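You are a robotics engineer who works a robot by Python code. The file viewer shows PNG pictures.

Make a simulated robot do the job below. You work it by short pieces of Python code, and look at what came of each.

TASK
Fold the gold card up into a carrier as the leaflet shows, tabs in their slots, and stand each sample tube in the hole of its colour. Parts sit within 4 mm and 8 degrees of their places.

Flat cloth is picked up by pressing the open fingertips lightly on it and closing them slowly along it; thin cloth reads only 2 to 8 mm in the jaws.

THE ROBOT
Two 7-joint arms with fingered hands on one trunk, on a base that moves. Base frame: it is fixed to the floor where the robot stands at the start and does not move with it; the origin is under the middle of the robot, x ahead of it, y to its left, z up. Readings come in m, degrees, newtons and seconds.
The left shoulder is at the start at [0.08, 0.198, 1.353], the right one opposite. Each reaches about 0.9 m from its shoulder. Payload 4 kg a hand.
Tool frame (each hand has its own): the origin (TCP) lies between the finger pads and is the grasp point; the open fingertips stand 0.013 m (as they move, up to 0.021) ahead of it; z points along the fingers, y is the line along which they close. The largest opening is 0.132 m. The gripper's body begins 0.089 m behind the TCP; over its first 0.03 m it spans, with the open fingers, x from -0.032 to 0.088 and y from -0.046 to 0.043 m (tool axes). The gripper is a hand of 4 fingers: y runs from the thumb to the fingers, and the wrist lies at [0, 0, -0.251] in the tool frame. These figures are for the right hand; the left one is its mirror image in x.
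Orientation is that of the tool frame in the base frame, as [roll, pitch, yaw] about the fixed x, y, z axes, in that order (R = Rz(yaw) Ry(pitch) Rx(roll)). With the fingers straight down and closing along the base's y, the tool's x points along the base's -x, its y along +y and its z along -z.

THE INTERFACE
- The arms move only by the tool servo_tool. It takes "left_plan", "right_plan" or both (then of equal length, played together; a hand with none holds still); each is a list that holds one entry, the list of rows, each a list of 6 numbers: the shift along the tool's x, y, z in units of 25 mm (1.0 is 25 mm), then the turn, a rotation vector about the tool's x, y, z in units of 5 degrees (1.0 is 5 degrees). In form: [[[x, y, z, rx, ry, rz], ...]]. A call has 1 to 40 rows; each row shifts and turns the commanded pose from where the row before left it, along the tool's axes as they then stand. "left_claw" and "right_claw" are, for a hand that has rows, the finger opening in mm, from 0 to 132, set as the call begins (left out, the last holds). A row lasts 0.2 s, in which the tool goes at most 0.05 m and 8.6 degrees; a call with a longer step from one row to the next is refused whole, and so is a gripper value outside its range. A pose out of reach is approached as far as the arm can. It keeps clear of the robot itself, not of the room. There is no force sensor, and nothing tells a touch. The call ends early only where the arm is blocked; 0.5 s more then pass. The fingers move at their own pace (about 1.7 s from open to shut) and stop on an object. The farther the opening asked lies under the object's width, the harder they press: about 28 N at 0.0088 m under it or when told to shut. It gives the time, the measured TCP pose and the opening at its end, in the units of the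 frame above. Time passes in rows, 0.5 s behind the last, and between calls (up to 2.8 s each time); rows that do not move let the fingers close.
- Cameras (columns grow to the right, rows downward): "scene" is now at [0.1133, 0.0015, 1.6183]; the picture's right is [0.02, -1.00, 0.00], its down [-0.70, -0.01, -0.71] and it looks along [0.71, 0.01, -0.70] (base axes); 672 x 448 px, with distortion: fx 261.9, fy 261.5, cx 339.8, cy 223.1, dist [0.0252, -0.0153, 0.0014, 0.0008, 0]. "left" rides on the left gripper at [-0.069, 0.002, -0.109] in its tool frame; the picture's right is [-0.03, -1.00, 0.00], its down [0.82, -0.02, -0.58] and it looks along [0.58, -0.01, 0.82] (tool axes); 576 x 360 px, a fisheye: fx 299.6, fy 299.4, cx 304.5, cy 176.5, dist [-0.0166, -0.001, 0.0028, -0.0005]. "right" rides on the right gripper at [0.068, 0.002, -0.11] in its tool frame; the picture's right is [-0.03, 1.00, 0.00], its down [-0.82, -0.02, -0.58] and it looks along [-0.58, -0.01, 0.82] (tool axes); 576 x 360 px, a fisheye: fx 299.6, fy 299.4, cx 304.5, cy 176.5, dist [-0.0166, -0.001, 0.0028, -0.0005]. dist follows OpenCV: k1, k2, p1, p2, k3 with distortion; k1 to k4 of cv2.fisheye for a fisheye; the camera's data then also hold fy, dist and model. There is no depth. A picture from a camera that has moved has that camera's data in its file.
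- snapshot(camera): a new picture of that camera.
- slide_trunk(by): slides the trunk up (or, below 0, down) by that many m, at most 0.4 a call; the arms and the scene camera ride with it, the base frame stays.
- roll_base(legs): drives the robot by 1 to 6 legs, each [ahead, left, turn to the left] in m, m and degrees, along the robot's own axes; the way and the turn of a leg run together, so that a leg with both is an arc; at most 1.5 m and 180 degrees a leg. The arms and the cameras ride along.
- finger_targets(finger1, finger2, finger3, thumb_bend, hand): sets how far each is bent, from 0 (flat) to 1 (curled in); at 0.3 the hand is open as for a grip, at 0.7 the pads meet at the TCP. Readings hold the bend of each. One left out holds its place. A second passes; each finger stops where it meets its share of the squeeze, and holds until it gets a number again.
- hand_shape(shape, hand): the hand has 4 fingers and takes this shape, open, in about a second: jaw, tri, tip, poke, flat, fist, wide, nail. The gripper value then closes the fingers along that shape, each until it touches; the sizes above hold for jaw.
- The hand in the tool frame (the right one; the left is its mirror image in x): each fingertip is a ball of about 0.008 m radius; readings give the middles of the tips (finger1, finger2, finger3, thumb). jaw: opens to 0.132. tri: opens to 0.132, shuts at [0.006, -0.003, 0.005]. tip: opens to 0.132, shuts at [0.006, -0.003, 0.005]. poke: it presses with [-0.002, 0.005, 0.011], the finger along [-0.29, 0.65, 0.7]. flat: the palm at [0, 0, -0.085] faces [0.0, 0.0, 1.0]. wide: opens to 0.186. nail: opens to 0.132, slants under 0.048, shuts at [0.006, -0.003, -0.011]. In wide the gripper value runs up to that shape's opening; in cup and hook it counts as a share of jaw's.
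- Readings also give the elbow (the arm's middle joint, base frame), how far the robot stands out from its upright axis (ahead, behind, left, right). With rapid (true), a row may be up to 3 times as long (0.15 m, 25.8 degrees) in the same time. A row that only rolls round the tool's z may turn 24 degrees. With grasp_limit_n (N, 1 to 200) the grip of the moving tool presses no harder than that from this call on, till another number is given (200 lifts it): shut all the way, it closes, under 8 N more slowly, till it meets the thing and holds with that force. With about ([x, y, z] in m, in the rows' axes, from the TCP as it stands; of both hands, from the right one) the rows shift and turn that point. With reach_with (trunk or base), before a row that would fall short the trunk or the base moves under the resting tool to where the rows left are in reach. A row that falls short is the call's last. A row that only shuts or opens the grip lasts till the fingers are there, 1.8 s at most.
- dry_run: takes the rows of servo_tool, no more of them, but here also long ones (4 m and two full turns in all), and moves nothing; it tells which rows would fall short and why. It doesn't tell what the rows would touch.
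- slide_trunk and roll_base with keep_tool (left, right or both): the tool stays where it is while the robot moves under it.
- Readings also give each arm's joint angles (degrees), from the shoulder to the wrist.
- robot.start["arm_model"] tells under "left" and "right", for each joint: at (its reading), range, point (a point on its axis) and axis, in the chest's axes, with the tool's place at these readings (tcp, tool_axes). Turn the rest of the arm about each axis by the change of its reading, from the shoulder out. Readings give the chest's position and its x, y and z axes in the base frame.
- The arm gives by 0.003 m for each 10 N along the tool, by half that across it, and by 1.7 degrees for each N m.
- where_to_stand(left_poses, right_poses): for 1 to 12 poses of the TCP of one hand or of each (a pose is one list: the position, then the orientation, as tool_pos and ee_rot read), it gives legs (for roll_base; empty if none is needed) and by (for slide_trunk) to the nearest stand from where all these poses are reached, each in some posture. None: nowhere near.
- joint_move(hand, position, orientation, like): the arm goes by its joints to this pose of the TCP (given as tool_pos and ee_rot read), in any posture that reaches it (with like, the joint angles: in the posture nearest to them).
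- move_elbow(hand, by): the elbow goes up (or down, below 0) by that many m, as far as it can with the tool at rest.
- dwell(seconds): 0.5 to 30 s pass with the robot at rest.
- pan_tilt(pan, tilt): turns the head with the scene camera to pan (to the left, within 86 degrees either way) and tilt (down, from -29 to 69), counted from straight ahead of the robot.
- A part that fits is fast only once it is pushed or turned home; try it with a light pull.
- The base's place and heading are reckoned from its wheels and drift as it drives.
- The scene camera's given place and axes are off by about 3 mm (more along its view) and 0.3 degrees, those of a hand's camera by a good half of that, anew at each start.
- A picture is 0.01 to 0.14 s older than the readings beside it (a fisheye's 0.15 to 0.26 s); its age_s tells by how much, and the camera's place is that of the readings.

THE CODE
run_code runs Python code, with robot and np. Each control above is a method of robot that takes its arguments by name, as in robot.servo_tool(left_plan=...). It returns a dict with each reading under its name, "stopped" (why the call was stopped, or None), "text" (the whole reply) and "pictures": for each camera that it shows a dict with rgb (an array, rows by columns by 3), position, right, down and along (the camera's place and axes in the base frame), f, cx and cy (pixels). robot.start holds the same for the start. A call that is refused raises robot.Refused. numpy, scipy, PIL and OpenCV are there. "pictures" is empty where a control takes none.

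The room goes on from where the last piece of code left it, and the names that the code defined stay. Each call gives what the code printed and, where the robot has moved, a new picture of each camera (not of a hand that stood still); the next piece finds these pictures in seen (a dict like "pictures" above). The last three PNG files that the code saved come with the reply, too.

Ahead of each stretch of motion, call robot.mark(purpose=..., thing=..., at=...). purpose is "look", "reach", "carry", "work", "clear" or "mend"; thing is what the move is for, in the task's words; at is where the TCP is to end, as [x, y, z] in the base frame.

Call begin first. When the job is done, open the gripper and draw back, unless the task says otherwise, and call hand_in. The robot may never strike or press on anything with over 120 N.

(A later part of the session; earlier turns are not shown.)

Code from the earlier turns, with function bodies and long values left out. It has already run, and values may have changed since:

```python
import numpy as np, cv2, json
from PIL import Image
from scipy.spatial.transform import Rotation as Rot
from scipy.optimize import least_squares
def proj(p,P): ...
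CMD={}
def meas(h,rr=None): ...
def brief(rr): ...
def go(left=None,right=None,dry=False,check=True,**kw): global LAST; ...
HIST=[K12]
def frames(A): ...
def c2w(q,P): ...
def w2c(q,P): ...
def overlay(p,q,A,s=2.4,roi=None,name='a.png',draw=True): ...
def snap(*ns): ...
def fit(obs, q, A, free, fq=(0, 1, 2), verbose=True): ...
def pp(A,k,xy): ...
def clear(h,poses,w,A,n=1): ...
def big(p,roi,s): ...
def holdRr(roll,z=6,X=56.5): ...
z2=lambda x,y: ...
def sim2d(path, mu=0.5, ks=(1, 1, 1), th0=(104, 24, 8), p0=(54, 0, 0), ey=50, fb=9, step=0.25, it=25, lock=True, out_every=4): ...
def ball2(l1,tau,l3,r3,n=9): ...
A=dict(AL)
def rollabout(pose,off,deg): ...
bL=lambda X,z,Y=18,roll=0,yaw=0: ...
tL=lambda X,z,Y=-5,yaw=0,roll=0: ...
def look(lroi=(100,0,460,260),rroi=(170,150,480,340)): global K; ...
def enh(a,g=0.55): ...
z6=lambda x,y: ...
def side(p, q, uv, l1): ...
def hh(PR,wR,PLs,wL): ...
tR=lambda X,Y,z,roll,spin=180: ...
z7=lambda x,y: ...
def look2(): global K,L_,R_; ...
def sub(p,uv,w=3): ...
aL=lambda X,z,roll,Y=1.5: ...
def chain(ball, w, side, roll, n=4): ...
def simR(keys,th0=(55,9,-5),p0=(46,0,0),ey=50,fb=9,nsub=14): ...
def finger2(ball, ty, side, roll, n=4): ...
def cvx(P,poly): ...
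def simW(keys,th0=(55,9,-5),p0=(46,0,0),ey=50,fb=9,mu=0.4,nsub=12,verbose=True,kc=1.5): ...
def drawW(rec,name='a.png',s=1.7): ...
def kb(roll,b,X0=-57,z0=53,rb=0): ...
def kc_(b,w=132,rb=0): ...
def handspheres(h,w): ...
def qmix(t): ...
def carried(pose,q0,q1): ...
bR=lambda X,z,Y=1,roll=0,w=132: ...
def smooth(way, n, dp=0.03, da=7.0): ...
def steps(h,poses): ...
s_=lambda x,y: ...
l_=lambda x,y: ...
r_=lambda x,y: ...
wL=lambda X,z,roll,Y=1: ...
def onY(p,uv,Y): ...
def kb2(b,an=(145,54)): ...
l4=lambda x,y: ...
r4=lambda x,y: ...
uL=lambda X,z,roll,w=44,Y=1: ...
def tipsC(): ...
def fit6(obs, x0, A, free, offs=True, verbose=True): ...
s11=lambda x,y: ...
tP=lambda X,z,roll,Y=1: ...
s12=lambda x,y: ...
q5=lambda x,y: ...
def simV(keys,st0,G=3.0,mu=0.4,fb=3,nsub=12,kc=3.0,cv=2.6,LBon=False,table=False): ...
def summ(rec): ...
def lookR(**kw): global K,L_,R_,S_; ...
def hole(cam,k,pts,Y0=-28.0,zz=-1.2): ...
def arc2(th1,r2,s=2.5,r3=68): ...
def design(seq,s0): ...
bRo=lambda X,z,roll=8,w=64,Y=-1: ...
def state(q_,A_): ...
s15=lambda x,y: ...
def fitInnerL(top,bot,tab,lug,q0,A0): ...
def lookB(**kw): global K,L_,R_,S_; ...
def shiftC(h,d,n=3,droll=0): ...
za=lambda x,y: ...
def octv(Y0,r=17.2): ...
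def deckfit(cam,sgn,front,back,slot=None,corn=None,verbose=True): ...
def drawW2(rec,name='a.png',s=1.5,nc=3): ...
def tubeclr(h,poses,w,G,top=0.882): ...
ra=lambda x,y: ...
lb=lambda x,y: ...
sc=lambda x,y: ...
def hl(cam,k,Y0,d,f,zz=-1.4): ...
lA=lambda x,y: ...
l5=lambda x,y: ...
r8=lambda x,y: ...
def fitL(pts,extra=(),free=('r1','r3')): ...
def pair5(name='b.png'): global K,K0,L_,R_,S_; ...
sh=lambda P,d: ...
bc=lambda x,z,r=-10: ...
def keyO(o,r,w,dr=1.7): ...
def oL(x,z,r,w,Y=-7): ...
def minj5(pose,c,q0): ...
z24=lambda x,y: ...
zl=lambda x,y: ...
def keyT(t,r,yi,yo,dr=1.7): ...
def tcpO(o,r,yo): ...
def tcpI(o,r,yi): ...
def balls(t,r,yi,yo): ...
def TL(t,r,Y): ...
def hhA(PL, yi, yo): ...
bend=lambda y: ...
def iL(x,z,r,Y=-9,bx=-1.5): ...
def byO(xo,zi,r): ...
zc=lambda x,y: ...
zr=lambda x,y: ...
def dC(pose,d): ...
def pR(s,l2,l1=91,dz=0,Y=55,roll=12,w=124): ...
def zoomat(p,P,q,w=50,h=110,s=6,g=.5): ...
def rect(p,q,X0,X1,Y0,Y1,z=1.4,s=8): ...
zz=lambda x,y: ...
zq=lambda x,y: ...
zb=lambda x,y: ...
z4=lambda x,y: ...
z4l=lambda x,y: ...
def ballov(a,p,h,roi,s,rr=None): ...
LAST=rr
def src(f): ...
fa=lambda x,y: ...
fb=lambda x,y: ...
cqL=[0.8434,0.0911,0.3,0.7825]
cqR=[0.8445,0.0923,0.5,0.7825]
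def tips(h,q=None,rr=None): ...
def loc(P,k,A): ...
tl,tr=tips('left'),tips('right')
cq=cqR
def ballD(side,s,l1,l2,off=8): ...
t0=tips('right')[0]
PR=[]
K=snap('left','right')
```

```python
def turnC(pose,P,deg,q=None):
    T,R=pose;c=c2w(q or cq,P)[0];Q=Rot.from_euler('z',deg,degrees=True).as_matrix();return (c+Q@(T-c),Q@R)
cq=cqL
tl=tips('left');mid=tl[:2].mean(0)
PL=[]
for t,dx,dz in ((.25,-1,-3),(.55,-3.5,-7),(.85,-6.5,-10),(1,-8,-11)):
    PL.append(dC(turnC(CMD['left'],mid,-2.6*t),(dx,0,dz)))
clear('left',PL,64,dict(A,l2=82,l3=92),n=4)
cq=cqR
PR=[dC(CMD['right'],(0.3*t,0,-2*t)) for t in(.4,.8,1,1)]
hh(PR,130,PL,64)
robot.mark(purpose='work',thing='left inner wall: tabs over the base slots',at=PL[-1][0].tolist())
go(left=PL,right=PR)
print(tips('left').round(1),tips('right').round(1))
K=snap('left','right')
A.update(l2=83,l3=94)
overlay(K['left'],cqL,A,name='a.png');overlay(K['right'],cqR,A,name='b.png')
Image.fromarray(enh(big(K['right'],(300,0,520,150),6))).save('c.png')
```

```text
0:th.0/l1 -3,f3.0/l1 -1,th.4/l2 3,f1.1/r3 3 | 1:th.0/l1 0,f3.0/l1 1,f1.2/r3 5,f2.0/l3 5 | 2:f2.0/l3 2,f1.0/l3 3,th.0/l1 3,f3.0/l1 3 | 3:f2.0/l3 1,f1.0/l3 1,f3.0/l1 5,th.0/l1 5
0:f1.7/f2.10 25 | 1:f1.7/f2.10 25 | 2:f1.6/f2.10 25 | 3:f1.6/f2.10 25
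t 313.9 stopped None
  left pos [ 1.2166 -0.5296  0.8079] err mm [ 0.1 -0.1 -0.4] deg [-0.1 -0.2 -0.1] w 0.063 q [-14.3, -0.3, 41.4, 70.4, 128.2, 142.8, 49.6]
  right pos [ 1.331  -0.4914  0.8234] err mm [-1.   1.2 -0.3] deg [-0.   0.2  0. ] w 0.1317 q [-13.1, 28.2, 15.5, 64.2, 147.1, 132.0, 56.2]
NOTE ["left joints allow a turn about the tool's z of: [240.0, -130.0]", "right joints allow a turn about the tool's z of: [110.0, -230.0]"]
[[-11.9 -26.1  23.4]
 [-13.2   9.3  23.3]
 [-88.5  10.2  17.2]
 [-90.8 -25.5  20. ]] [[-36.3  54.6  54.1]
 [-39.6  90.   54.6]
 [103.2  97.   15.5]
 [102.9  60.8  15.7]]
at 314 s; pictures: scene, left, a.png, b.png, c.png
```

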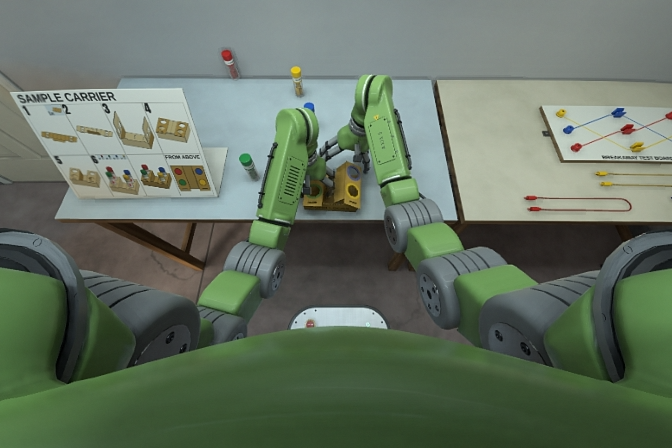

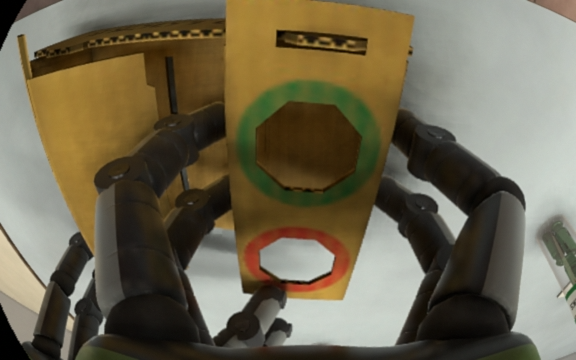

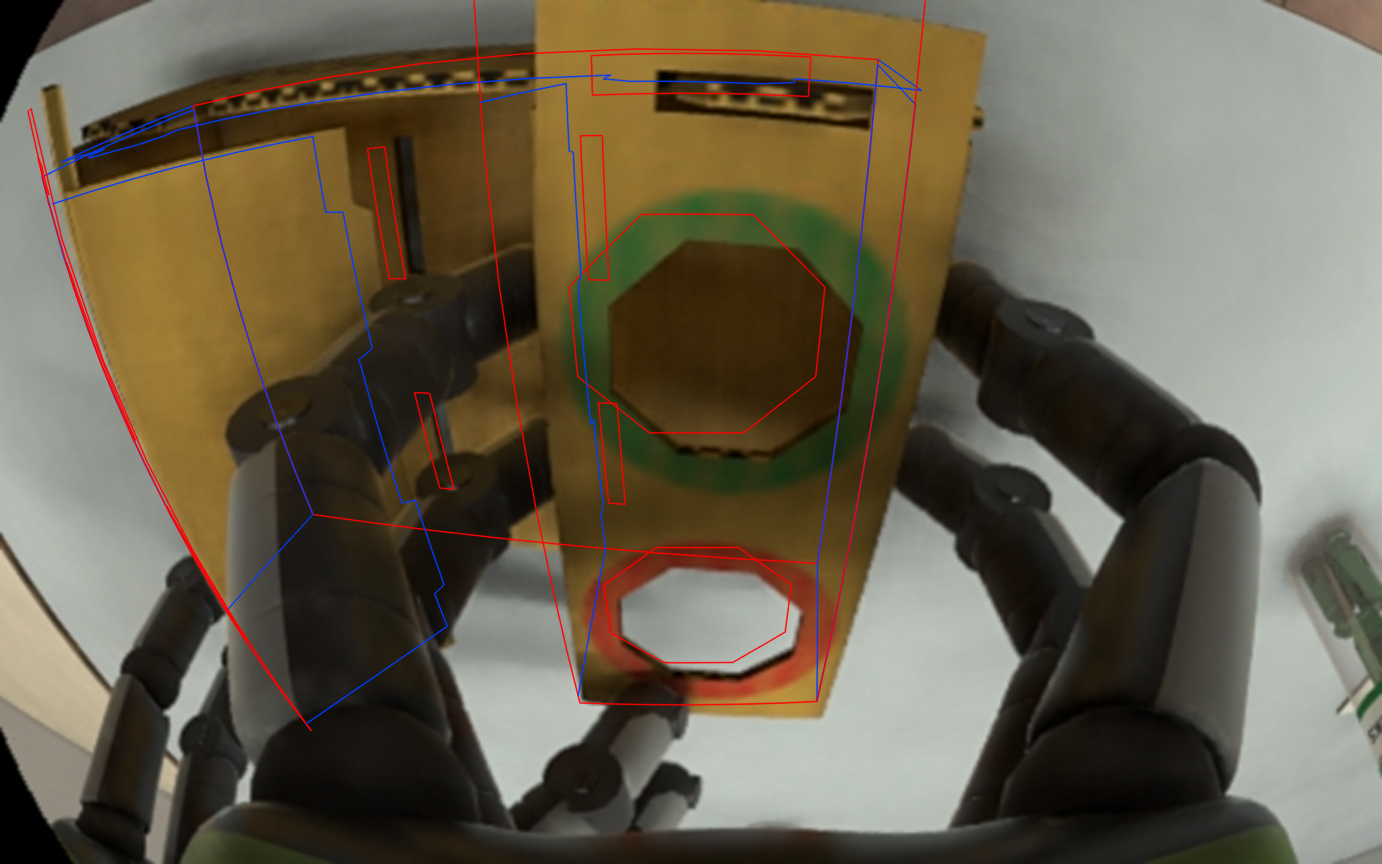

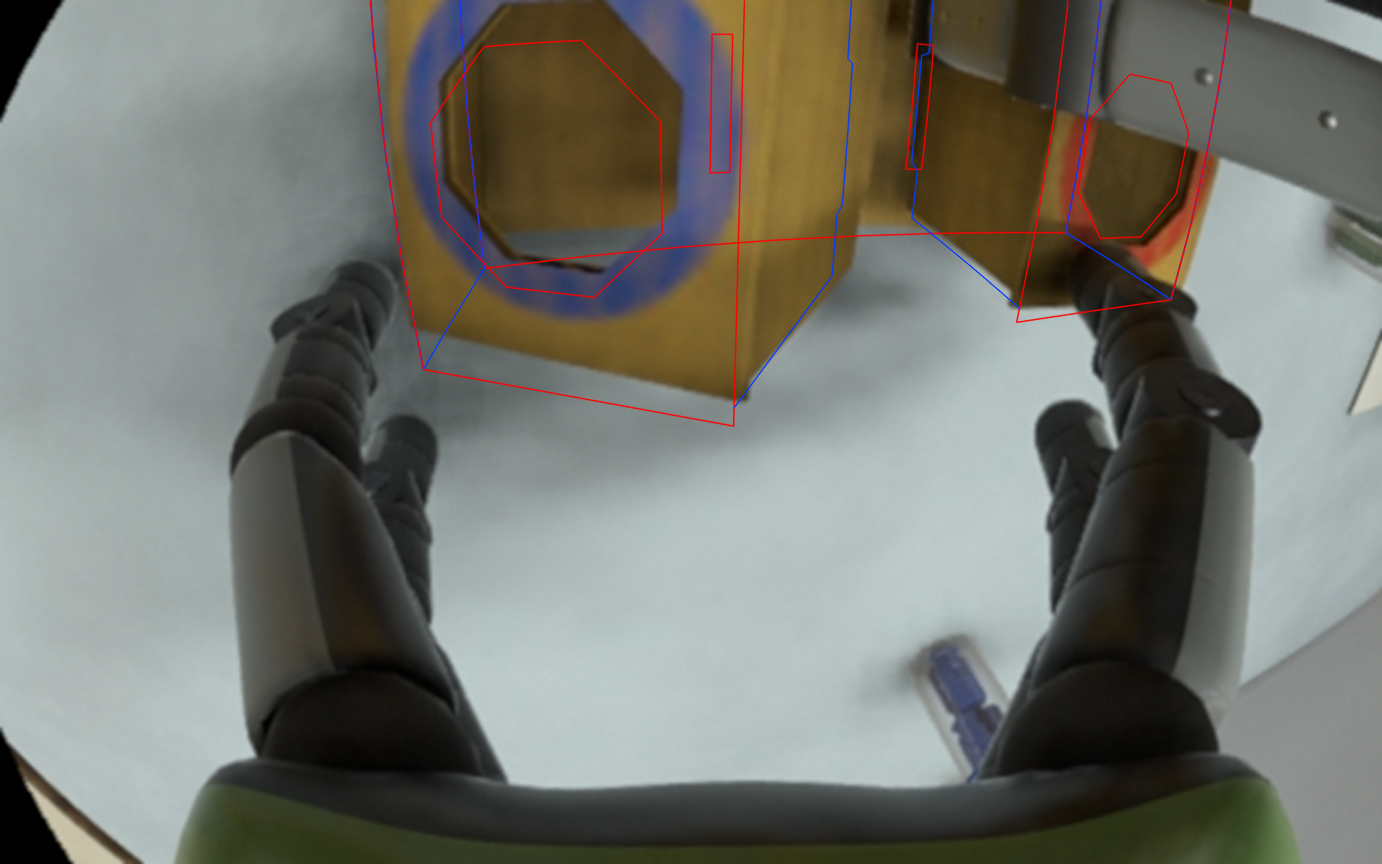

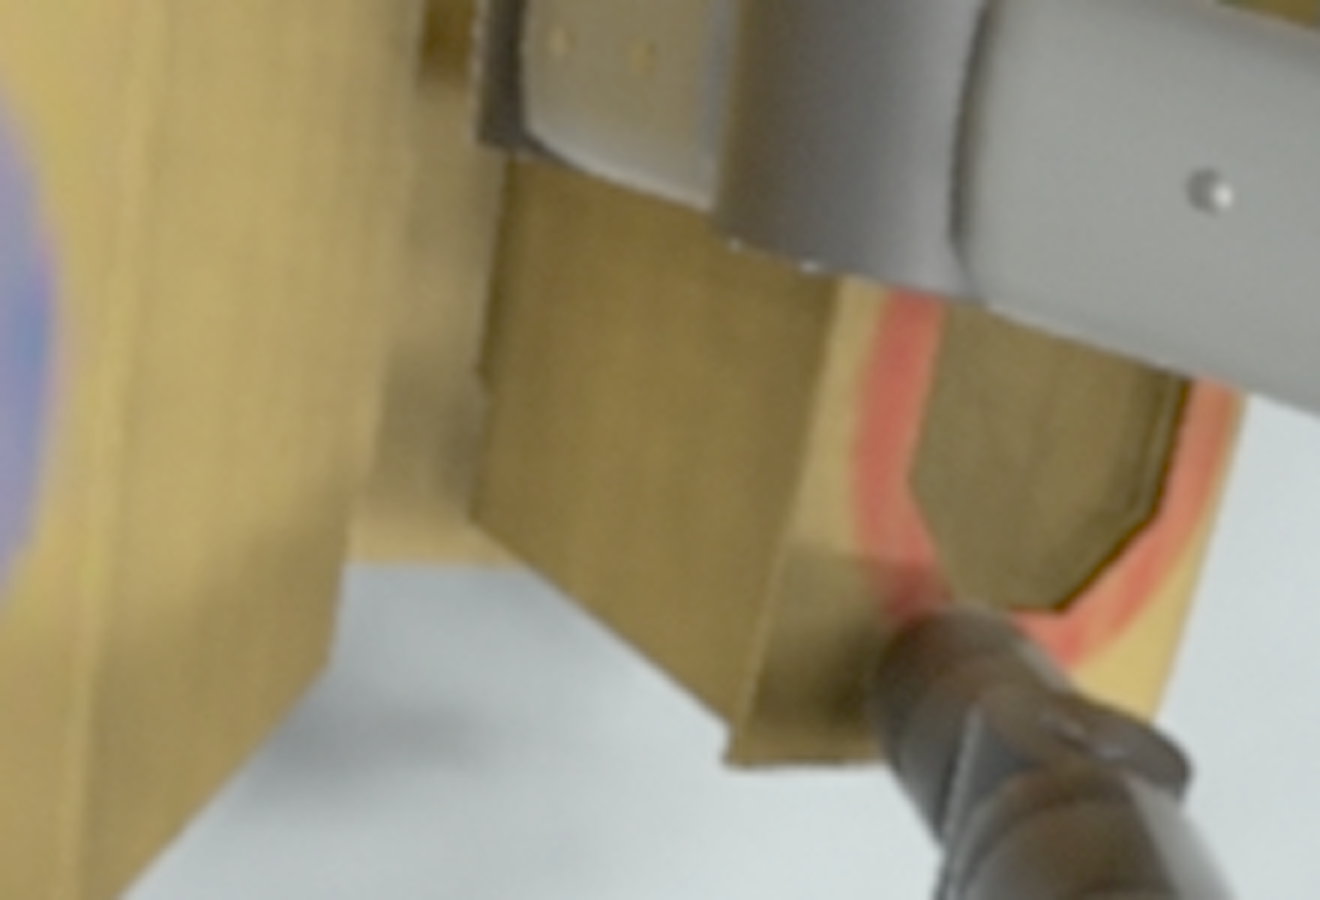

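```python
K=snap('left','right')
Image.fromarray(enh(big(K['left'],(130,0,430,190),4.6))).save('a.png')
Image.fromarray(enh(big(K['left'],(130,170,430,360),4.6))).save('b.png')
Image.fromarray(enh(big(K['right'],(140,0,520,190),3.6))).save('c.png')
```

```text
at 315 s; pictures: a.png, b.png, c.png
```

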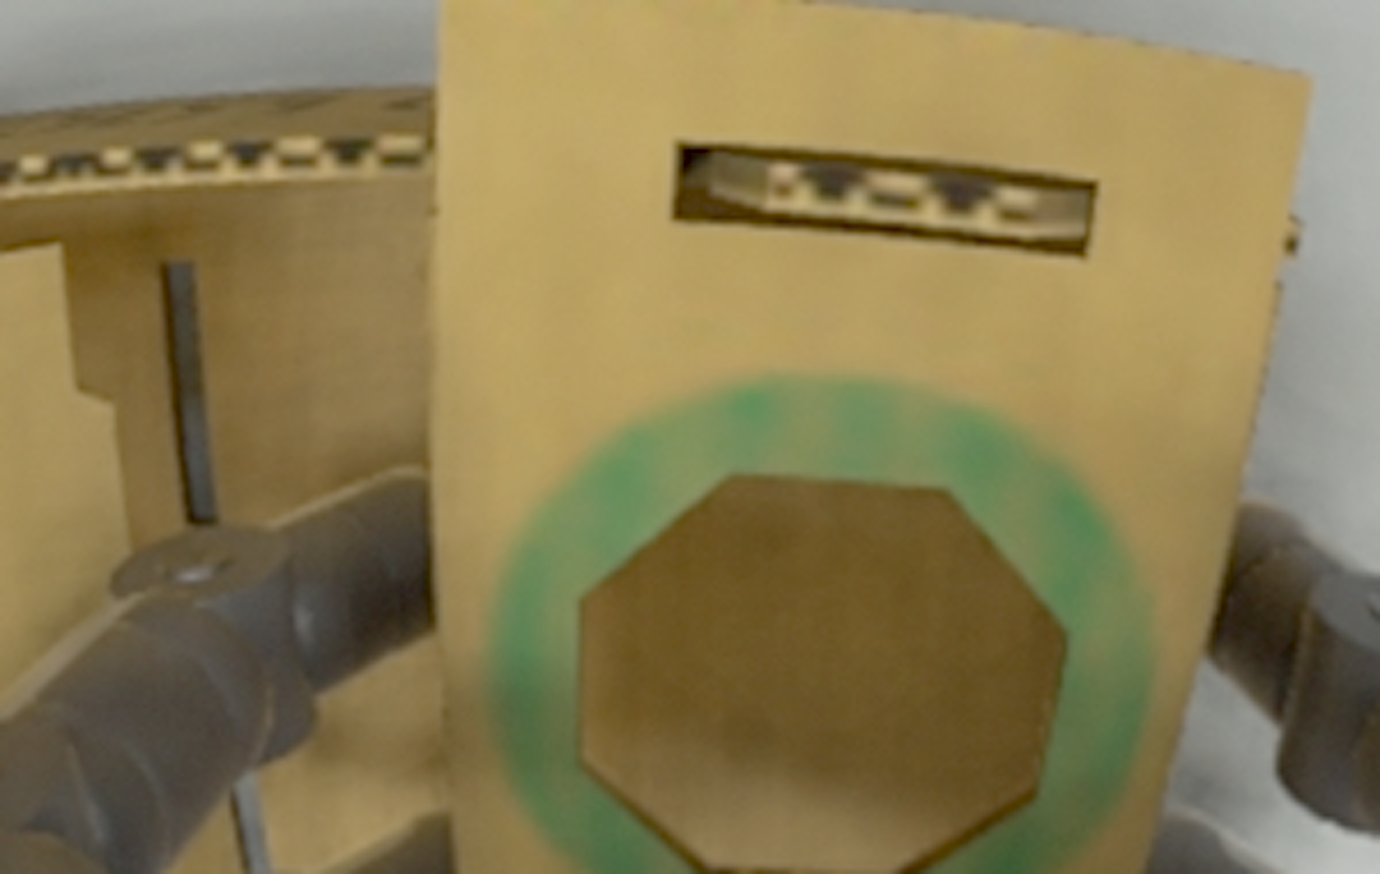

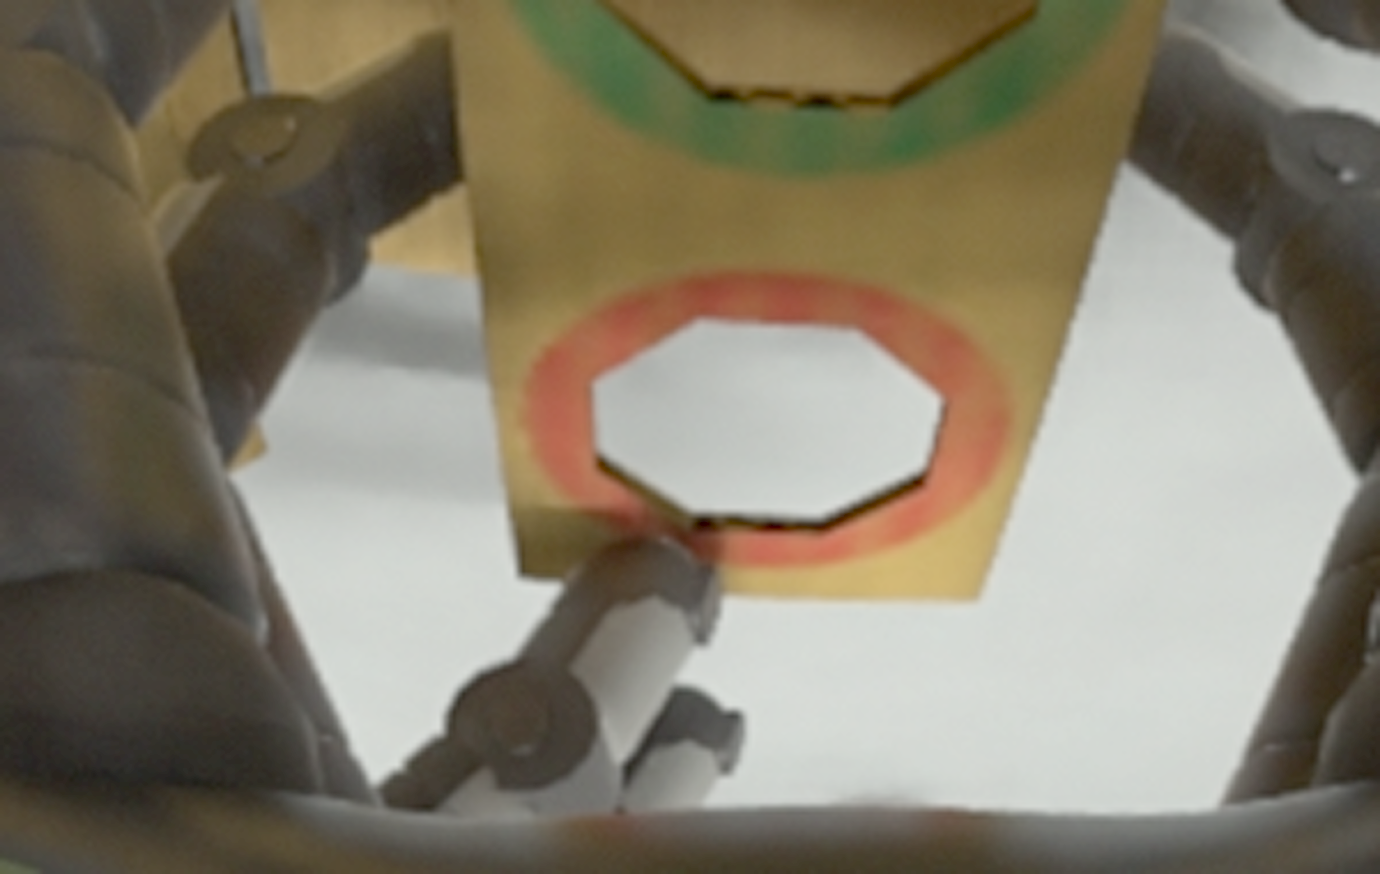

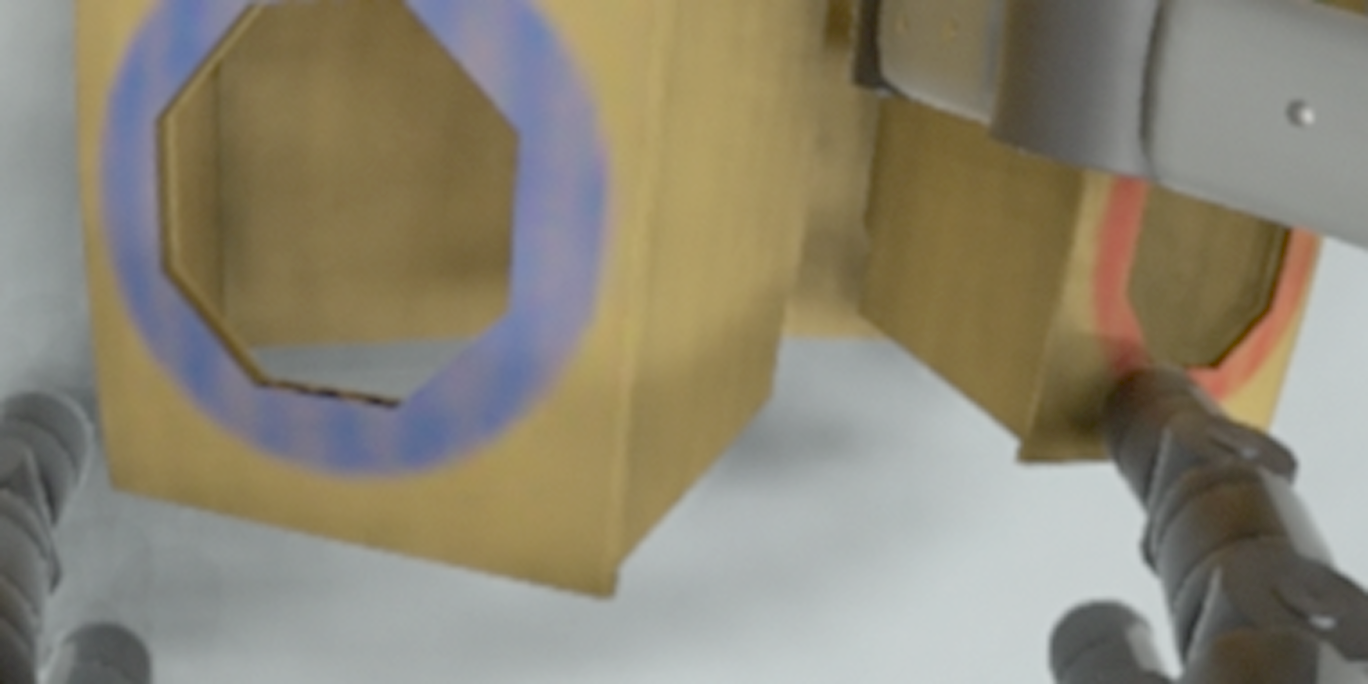

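```python
def mk(x0,y0,s): return lambda x,y:((x+.5)/s-.5+x0,(y+.5)/s-.5+y0)
fa,fb,fc=mk(130,0,4.6),mk(130,170,4.6),mk(140,0,3.6)
Lc,Rc=K['left'],K['right']
obsL=[(Lc,'l2',(0,-77,-1.2),fa(1311,75)),(Lc,'l2',(54.5,63.5,-1.2),fb(520,575)),(Lc,'l2',(0,63.5,-1.2),fb(977,600)),
(Lc,'l2',(39.5,-67.5,-1.2),fa(679,143)),(Lc,'l2',(13.5,-67.5,-1.2),fa(1098,182)),(Lc,'l2',(13.5,-62.5,-1.2),fa(1088,257)),(Lc,'l2',(39.5,-62.5,-1.2),fa(672,219)),
(Lc,'base',(26.2,-46.5,1.2),fa(162,261)),(Lc,'base',(21.8,-46.5,1.2),fa(193,260)),(Lc,'base',(26.2,-15.5,1.2),fa(188,523)),(Lc,'base',(21.8,-15.5,1.2),fa(217,521)),
(Lc,'e',(43,-77,1.2),fa(1298,252))]
qL,AL=fit(obsL,cqL,A,['l1','l2'])
obsR=[(Rc,'r2',(-1,63.5,-1.2),fc(111,487)),(Rc,'r2',(53.7,63.5,-1.2),fc(612,598)),(Rc,'l2',(53.7,63.5,-1.2),fc(1021,463)),(Rc,'l3',(43.5,57,-1.2),fc(861,312)),
(Rc,'r3',(43.5,57,-1.2),fc(772,398))]
# base back edge line
def fit2(obs,q,A,free,lines,fq=(0,1)):
    def un(x):
        q2=list(q);A2=dict(A)
        for j,i in enumerate(fq): q2[i]=x[j]/(1 if i==2 else 1000)
        for j,k in enumerate(free): A2[k]=x[len(fq)+j]
        return q2,A2
    def rs(x):
        q2,A2=un(x);o=[proj(p,c2w(q2,pp(A2,k,xy)))[0]-uv for p,k,xy,uv in obs]
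        for p,k,a,b,uv in lines:
            c=proj(p,c2w(q2,pp(A2,k,np.linspace(a,b,400))));j=np.linalg.norm(c-uv,axis=1).argmin();j=min(j,398);t=c[j+1]-c[j];t/=np.linalg.norm(t);d=np.array(uv)-c[j];o.append([t[0]*d[1]-t[1]*d[0],0])
        return np.concatenate(o)
    f=least_squares(rs,[q[i]*(1 if i==2 else 1000) for i in fq]+[A.get(k,0) for k in free],loss='soft_l1',diff_step=1e-5)
    q2,A2=un(f.x);print(np.round(q2,4),{k:round(float(v),1) for k,v in A2.items()},'res',f.fun.round(1).reshape(-1,2).tolist());return q2,A2
q0=[qL[0]+.001,qL[1]+.001,qL[2]+.2,qL[3]]
ln=[(Rc,'base',(-77,63.5,1.2),(77,63.5,1.2),fc(*p)) for p in((260,347),(450,340),(800,337),(880,338))]
qR,AR=fit2(obsR,q0,AL,['l3','r1','r2','r3'],ln,fq=(0,1,2))
overlay(Lc,qL,{**AL,'l3':AR['l3']},name='a.png');overlay(Rc,qR,AR,name='b.png');
print(pp(AR,'l3',(46.5,0)).round(1))
```

```text
[ 0.836   0.09   -3.0716  0.7825] {'e': 89.0, 'r1': 78.5, 'r2': 70.0, 'r3': 82.0, 'l1': 91.9, 'l2': 82.5, 'l3': 94.0} res [[2.5, 0.2], [-0.8, 0.4], [-0.8, -2.3], [-0.2, -1.1], [0.2, -0.6], [-0.2, -0.7], [0.2, -0.7], [-0.1, 1.1], [0.8, 1.2], [-0.2, 0.4], [0.6, 1.2], [-0.9, 4.4]]
[ 0.8413  0.0886 -2.6981  0.7825] {'e': 89.0, 'r1': 81.0, 'r2': 65.6, 'r3': 83.2, 'l1': 91.9, 'l2': 82.5, 'l3': 95.6} res [[2.1, -0.1], [-1.4, -0.1], [-0.2, 1.2], [0.0, -0.6], [0.2, -2.9], [0.6, 0.0], [-0.3, 0.0], [0.0, 0.0], [0.5, 0.0]]
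[[-22.1   0.    3. ]]
at 315 s; pictures: a.png, b.png
```

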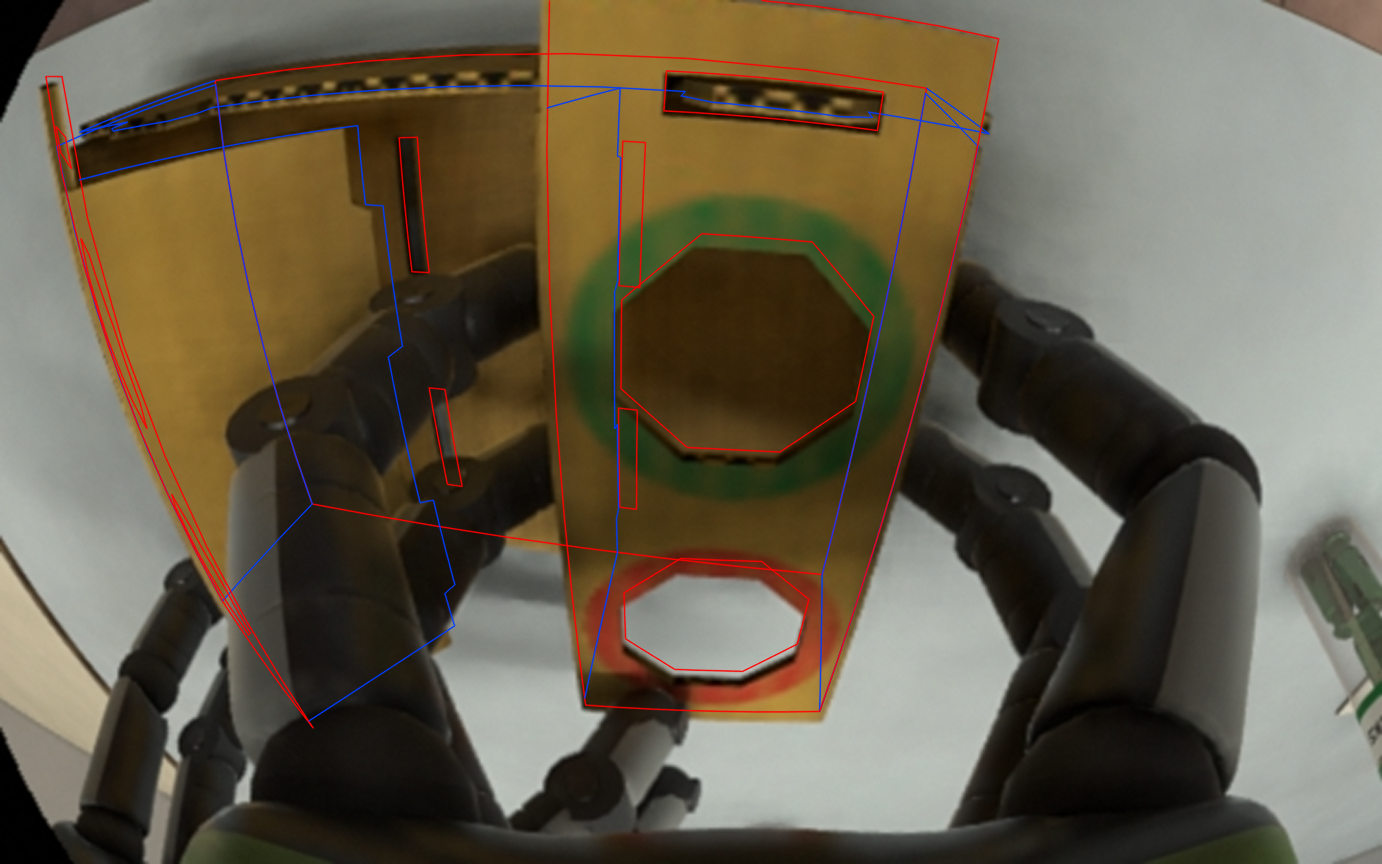

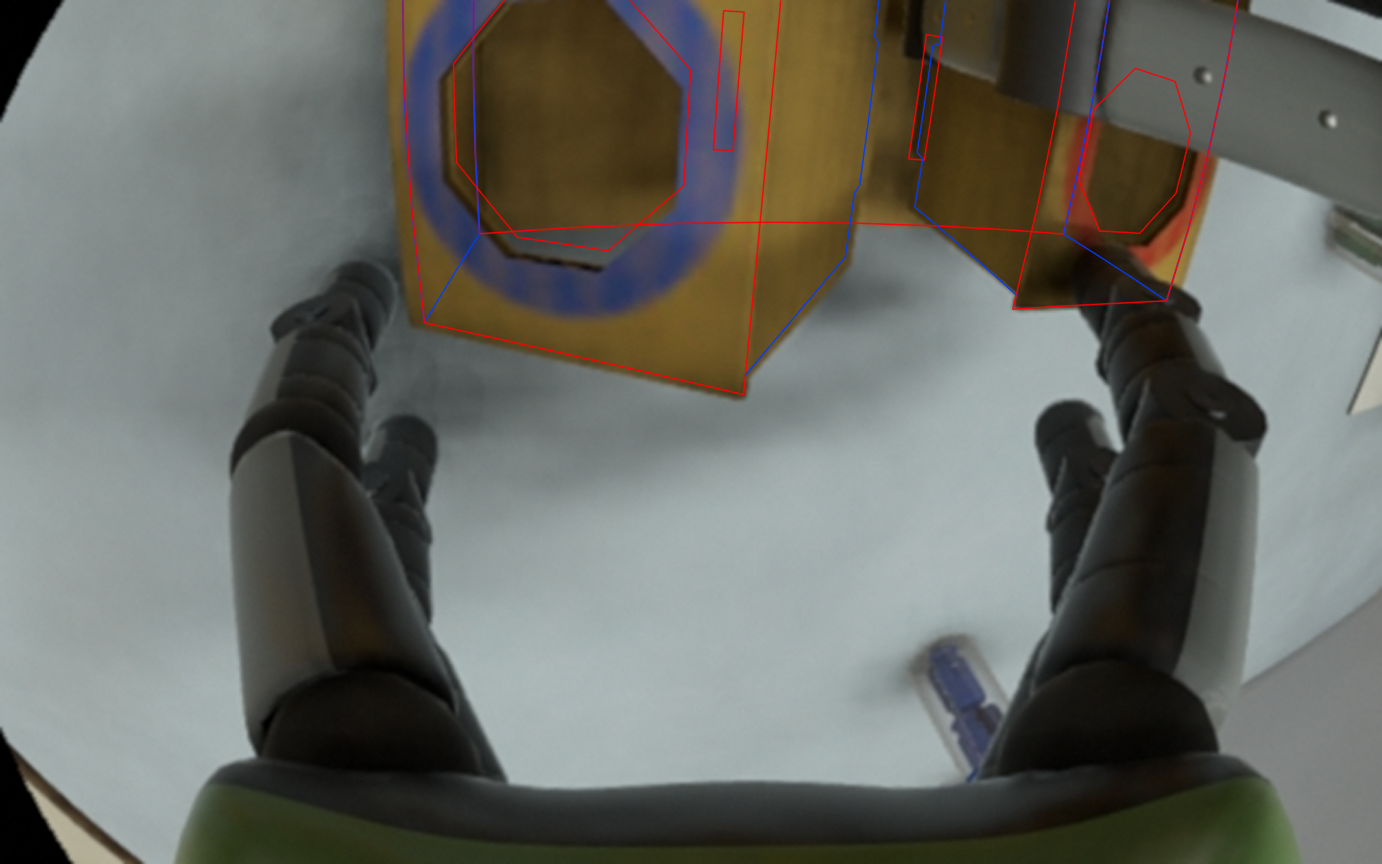

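```python
cqL=[0.836,0.090,-3.0,0.7825];cqR=[0.8405,0.089,-2.7,0.7825]
A.update(l1=92,l2=82.5,l3=95,r1=80,r2=67,r3=83)
rr=robot.snapshot(camera='right');LAST=rr if 'left_fingertips' in rr else LAST;print([k for k in rr.keys()])
tl,tr=tips('left'),tips('right')
print(tl.round(1),tr.round(1),LAST['left_bend'],LAST['right_bend'])
print('left in l3',loc(tl[:2],'l3',A).round(1),'l1',loc(tl[2:],'l1',A).round(1))
print('right in l2',loc(tr[:1],'l2',A).round(1),'r1',loc(tr[2:],'r1',A).round(1))
Image.fromarray(enh(big(K['right'],(350,10,420,110),12),0.5)).save('a.png')
Image.fromarray(enh(big(HIST[-2]['right'],(350,10,420,110),12),0.5)).save('b.png')
```

```text
['stopped', 'text', 'taken', 'pictures']
[[ -3.1 -25.3  23.4]
 [ -6.4  10.   23.3]
 [-81.6   6.6  17.2]
 [-81.8 -29.2  20. ]] [[-35.5  56.   54.1]
 [-40.8  91.1  54.6]
 [101.5 106.1  15.5]
 [103.2  69.9  15.7]] [0.52, 0.53, 0.51, 0.47] [0.31, 0.31, 0.3, 0.3]
left in l3 [[ 26.1 -25.3  18.7]
 [ 26.2  10.   15.4]] l1 [[ 17.    6.6   5.2]
 [ 19.8 -29.2   5.5]]
right in l2 [[40.7 56.   6. ]] r1 [[ 19.5 106.1  21.4]
 [ 20.   69.9  23.1]]
at 315 s; pictures: a.png, b.png
```

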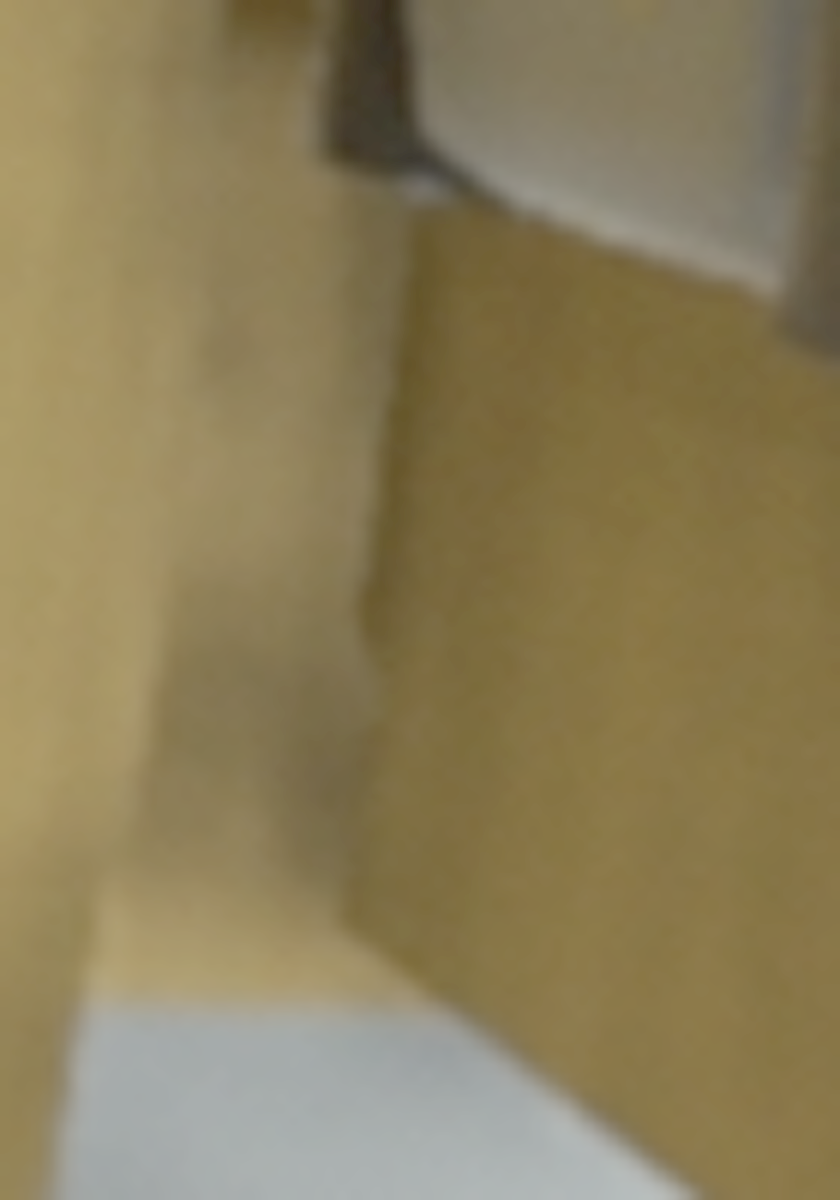

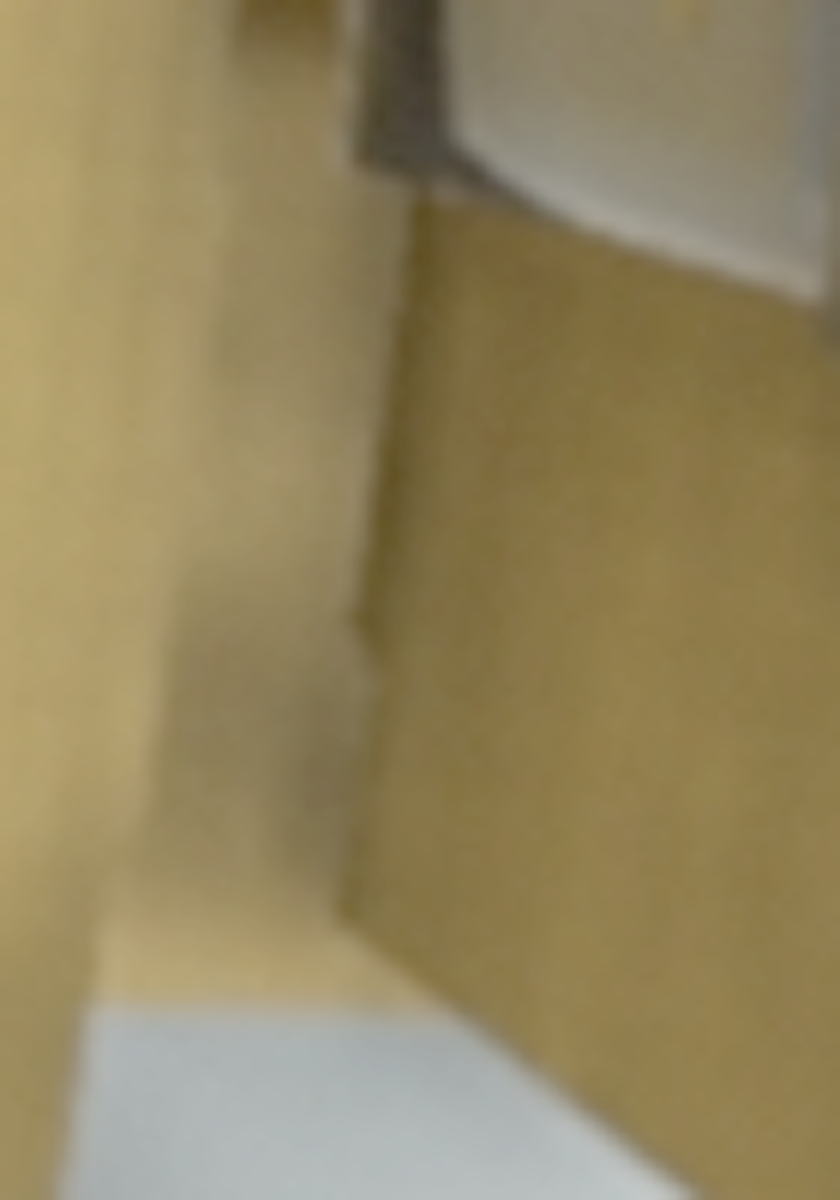

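```python
cq=cqR
PR=[dC(CMD['right'],(0,0,-2*t)) for t in(.5,1)]
robot.mark(purpose='work',thing='left inner wall: tabs into the base slots',at=CMD['left'][0].tolist())
go(right=PR)
print(tips('left').round(1),tips('right').round(1))
rr=robot.finger_targets(finger1=0.565,finger2=0.56,hand='left');LAST=rr;brief(rr)
print(tips('left').round(1),tips('right').round(1),LAST['left_bend'])
K=snap('left','right')
Image.fromarray(enh(big(K['left'],(130,0,430,190),4.6))).save('a.png')
Image.fromarray(enh(big(K['right'],(300,0,520,150),6))).save('c.png')
```

```text
t 315.6 stopped None
  left pos [ 1.2165 -0.5296  0.8074] err mm [-0.  -0.1 -0.9] deg [-0.1  0.  -0. ] w 0.063 q [-14.3, -0.3, 41.3, 70.4, 128.1, 142.8, 49.7]
  right pos [ 1.3295 -0.4909  0.8213] err mm [-2.5  1.7 -0.4] deg [-0.1  0.4  0. ] w 0.1315 q [-13.1, 28.3, 15.2, 64.1, 147.5, 131.6, 56.4]
NOTE ["right joints allow a turn about the tool's z of: [110.0, -230.0]"]
[[ -3.1 -25.2  22.8]
 [ -7.5  10.3  23.6]
 [-81.7   6.4  16.8]
 [-81.9 -29.3  19.6]] [[-38.9  55.6  53.4]
 [-42.3  90.8  52.6]
 [ 99.9 105.7  13.3]
 [101.6  69.6  13.5]]
t 316.9 stopped None
  left pos [ 1.2156 -0.5292  0.8072] err mm [-0.9  0.3 -1.1] deg [-0.   0.1 -0.1] w 0.0569 q [-14.3, -0.3, 41.4, 70.4, 128.0, 142.8, 49.7]
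  right pos [ 1.3291 -0.4908  0.8217] err mm [-2.9  1.8 -0. ] deg [0.  0.3 0. ] w 0.1319 q [-13.1, 28.3, 15.2, 64.1, 147.5, 131.6, 56.4]
[[-11.7 -25.5  22.2]
 [-13.2  10.5  21.3]
 [-82.7   6.3  16.7]
 [-83.7 -28.7  18.8]] [[-39.3  55.4  53.8]
 [-42.7  90.7  53. ]
 [ 99.5 105.6  13.7]
 [101.2  69.5  13.9]] [0.56, 0.55, 0.51, 0.47]
at 317 s; pictures: scene, left, a.png, c.png
```

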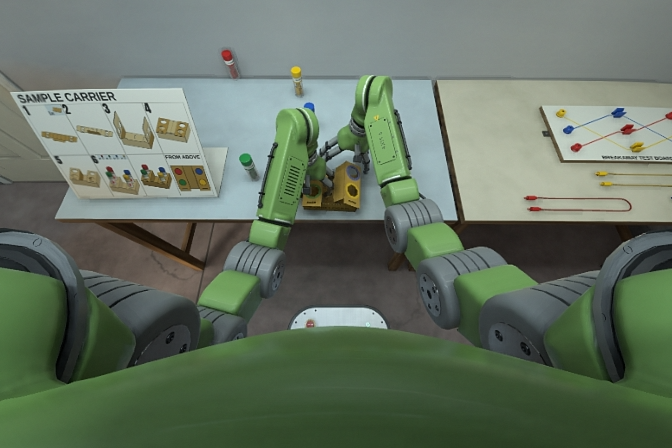

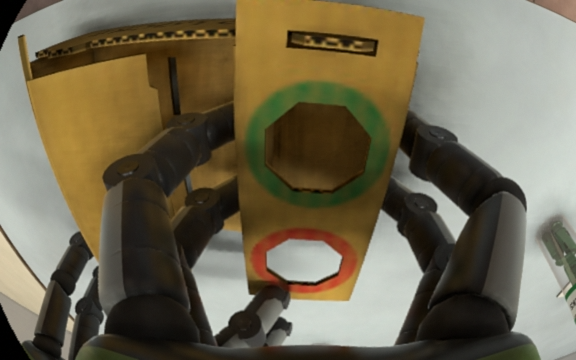

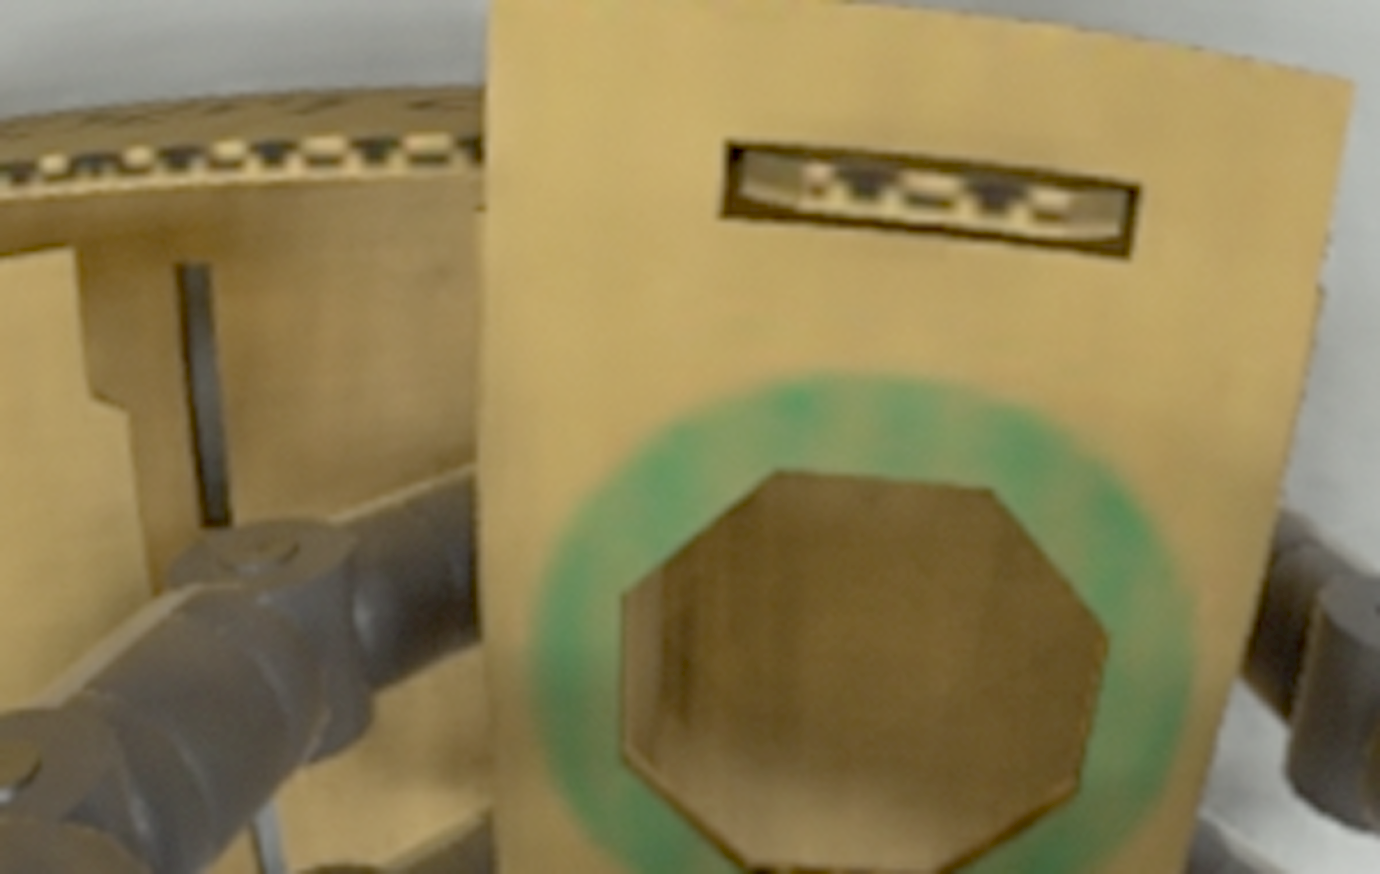

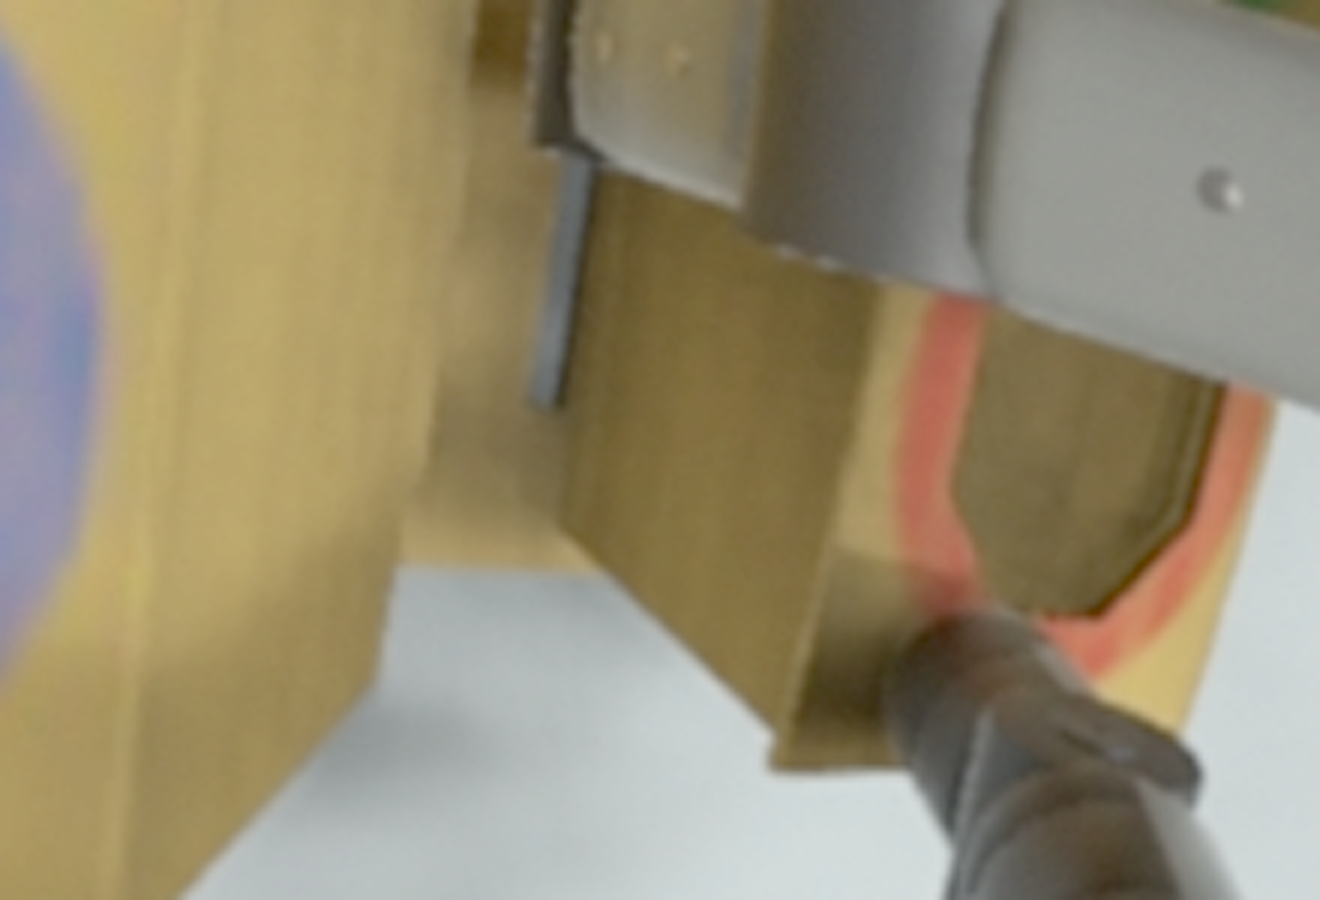

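```python
K=snap('left','right')
Image.fromarray(enh(big(K['left'],(130,0,430,190),4.6))).save('a.png')
Image.fromarray(enh(big(K['left'],(130,170,430,360),4.6))).save('b.png')
Image.fromarray(enh(big(K['right'],(350,10,470,140),8),0.5)).save('c.png')
```

```text
at 317 s; pictures: a.png, b.png, c.png
```

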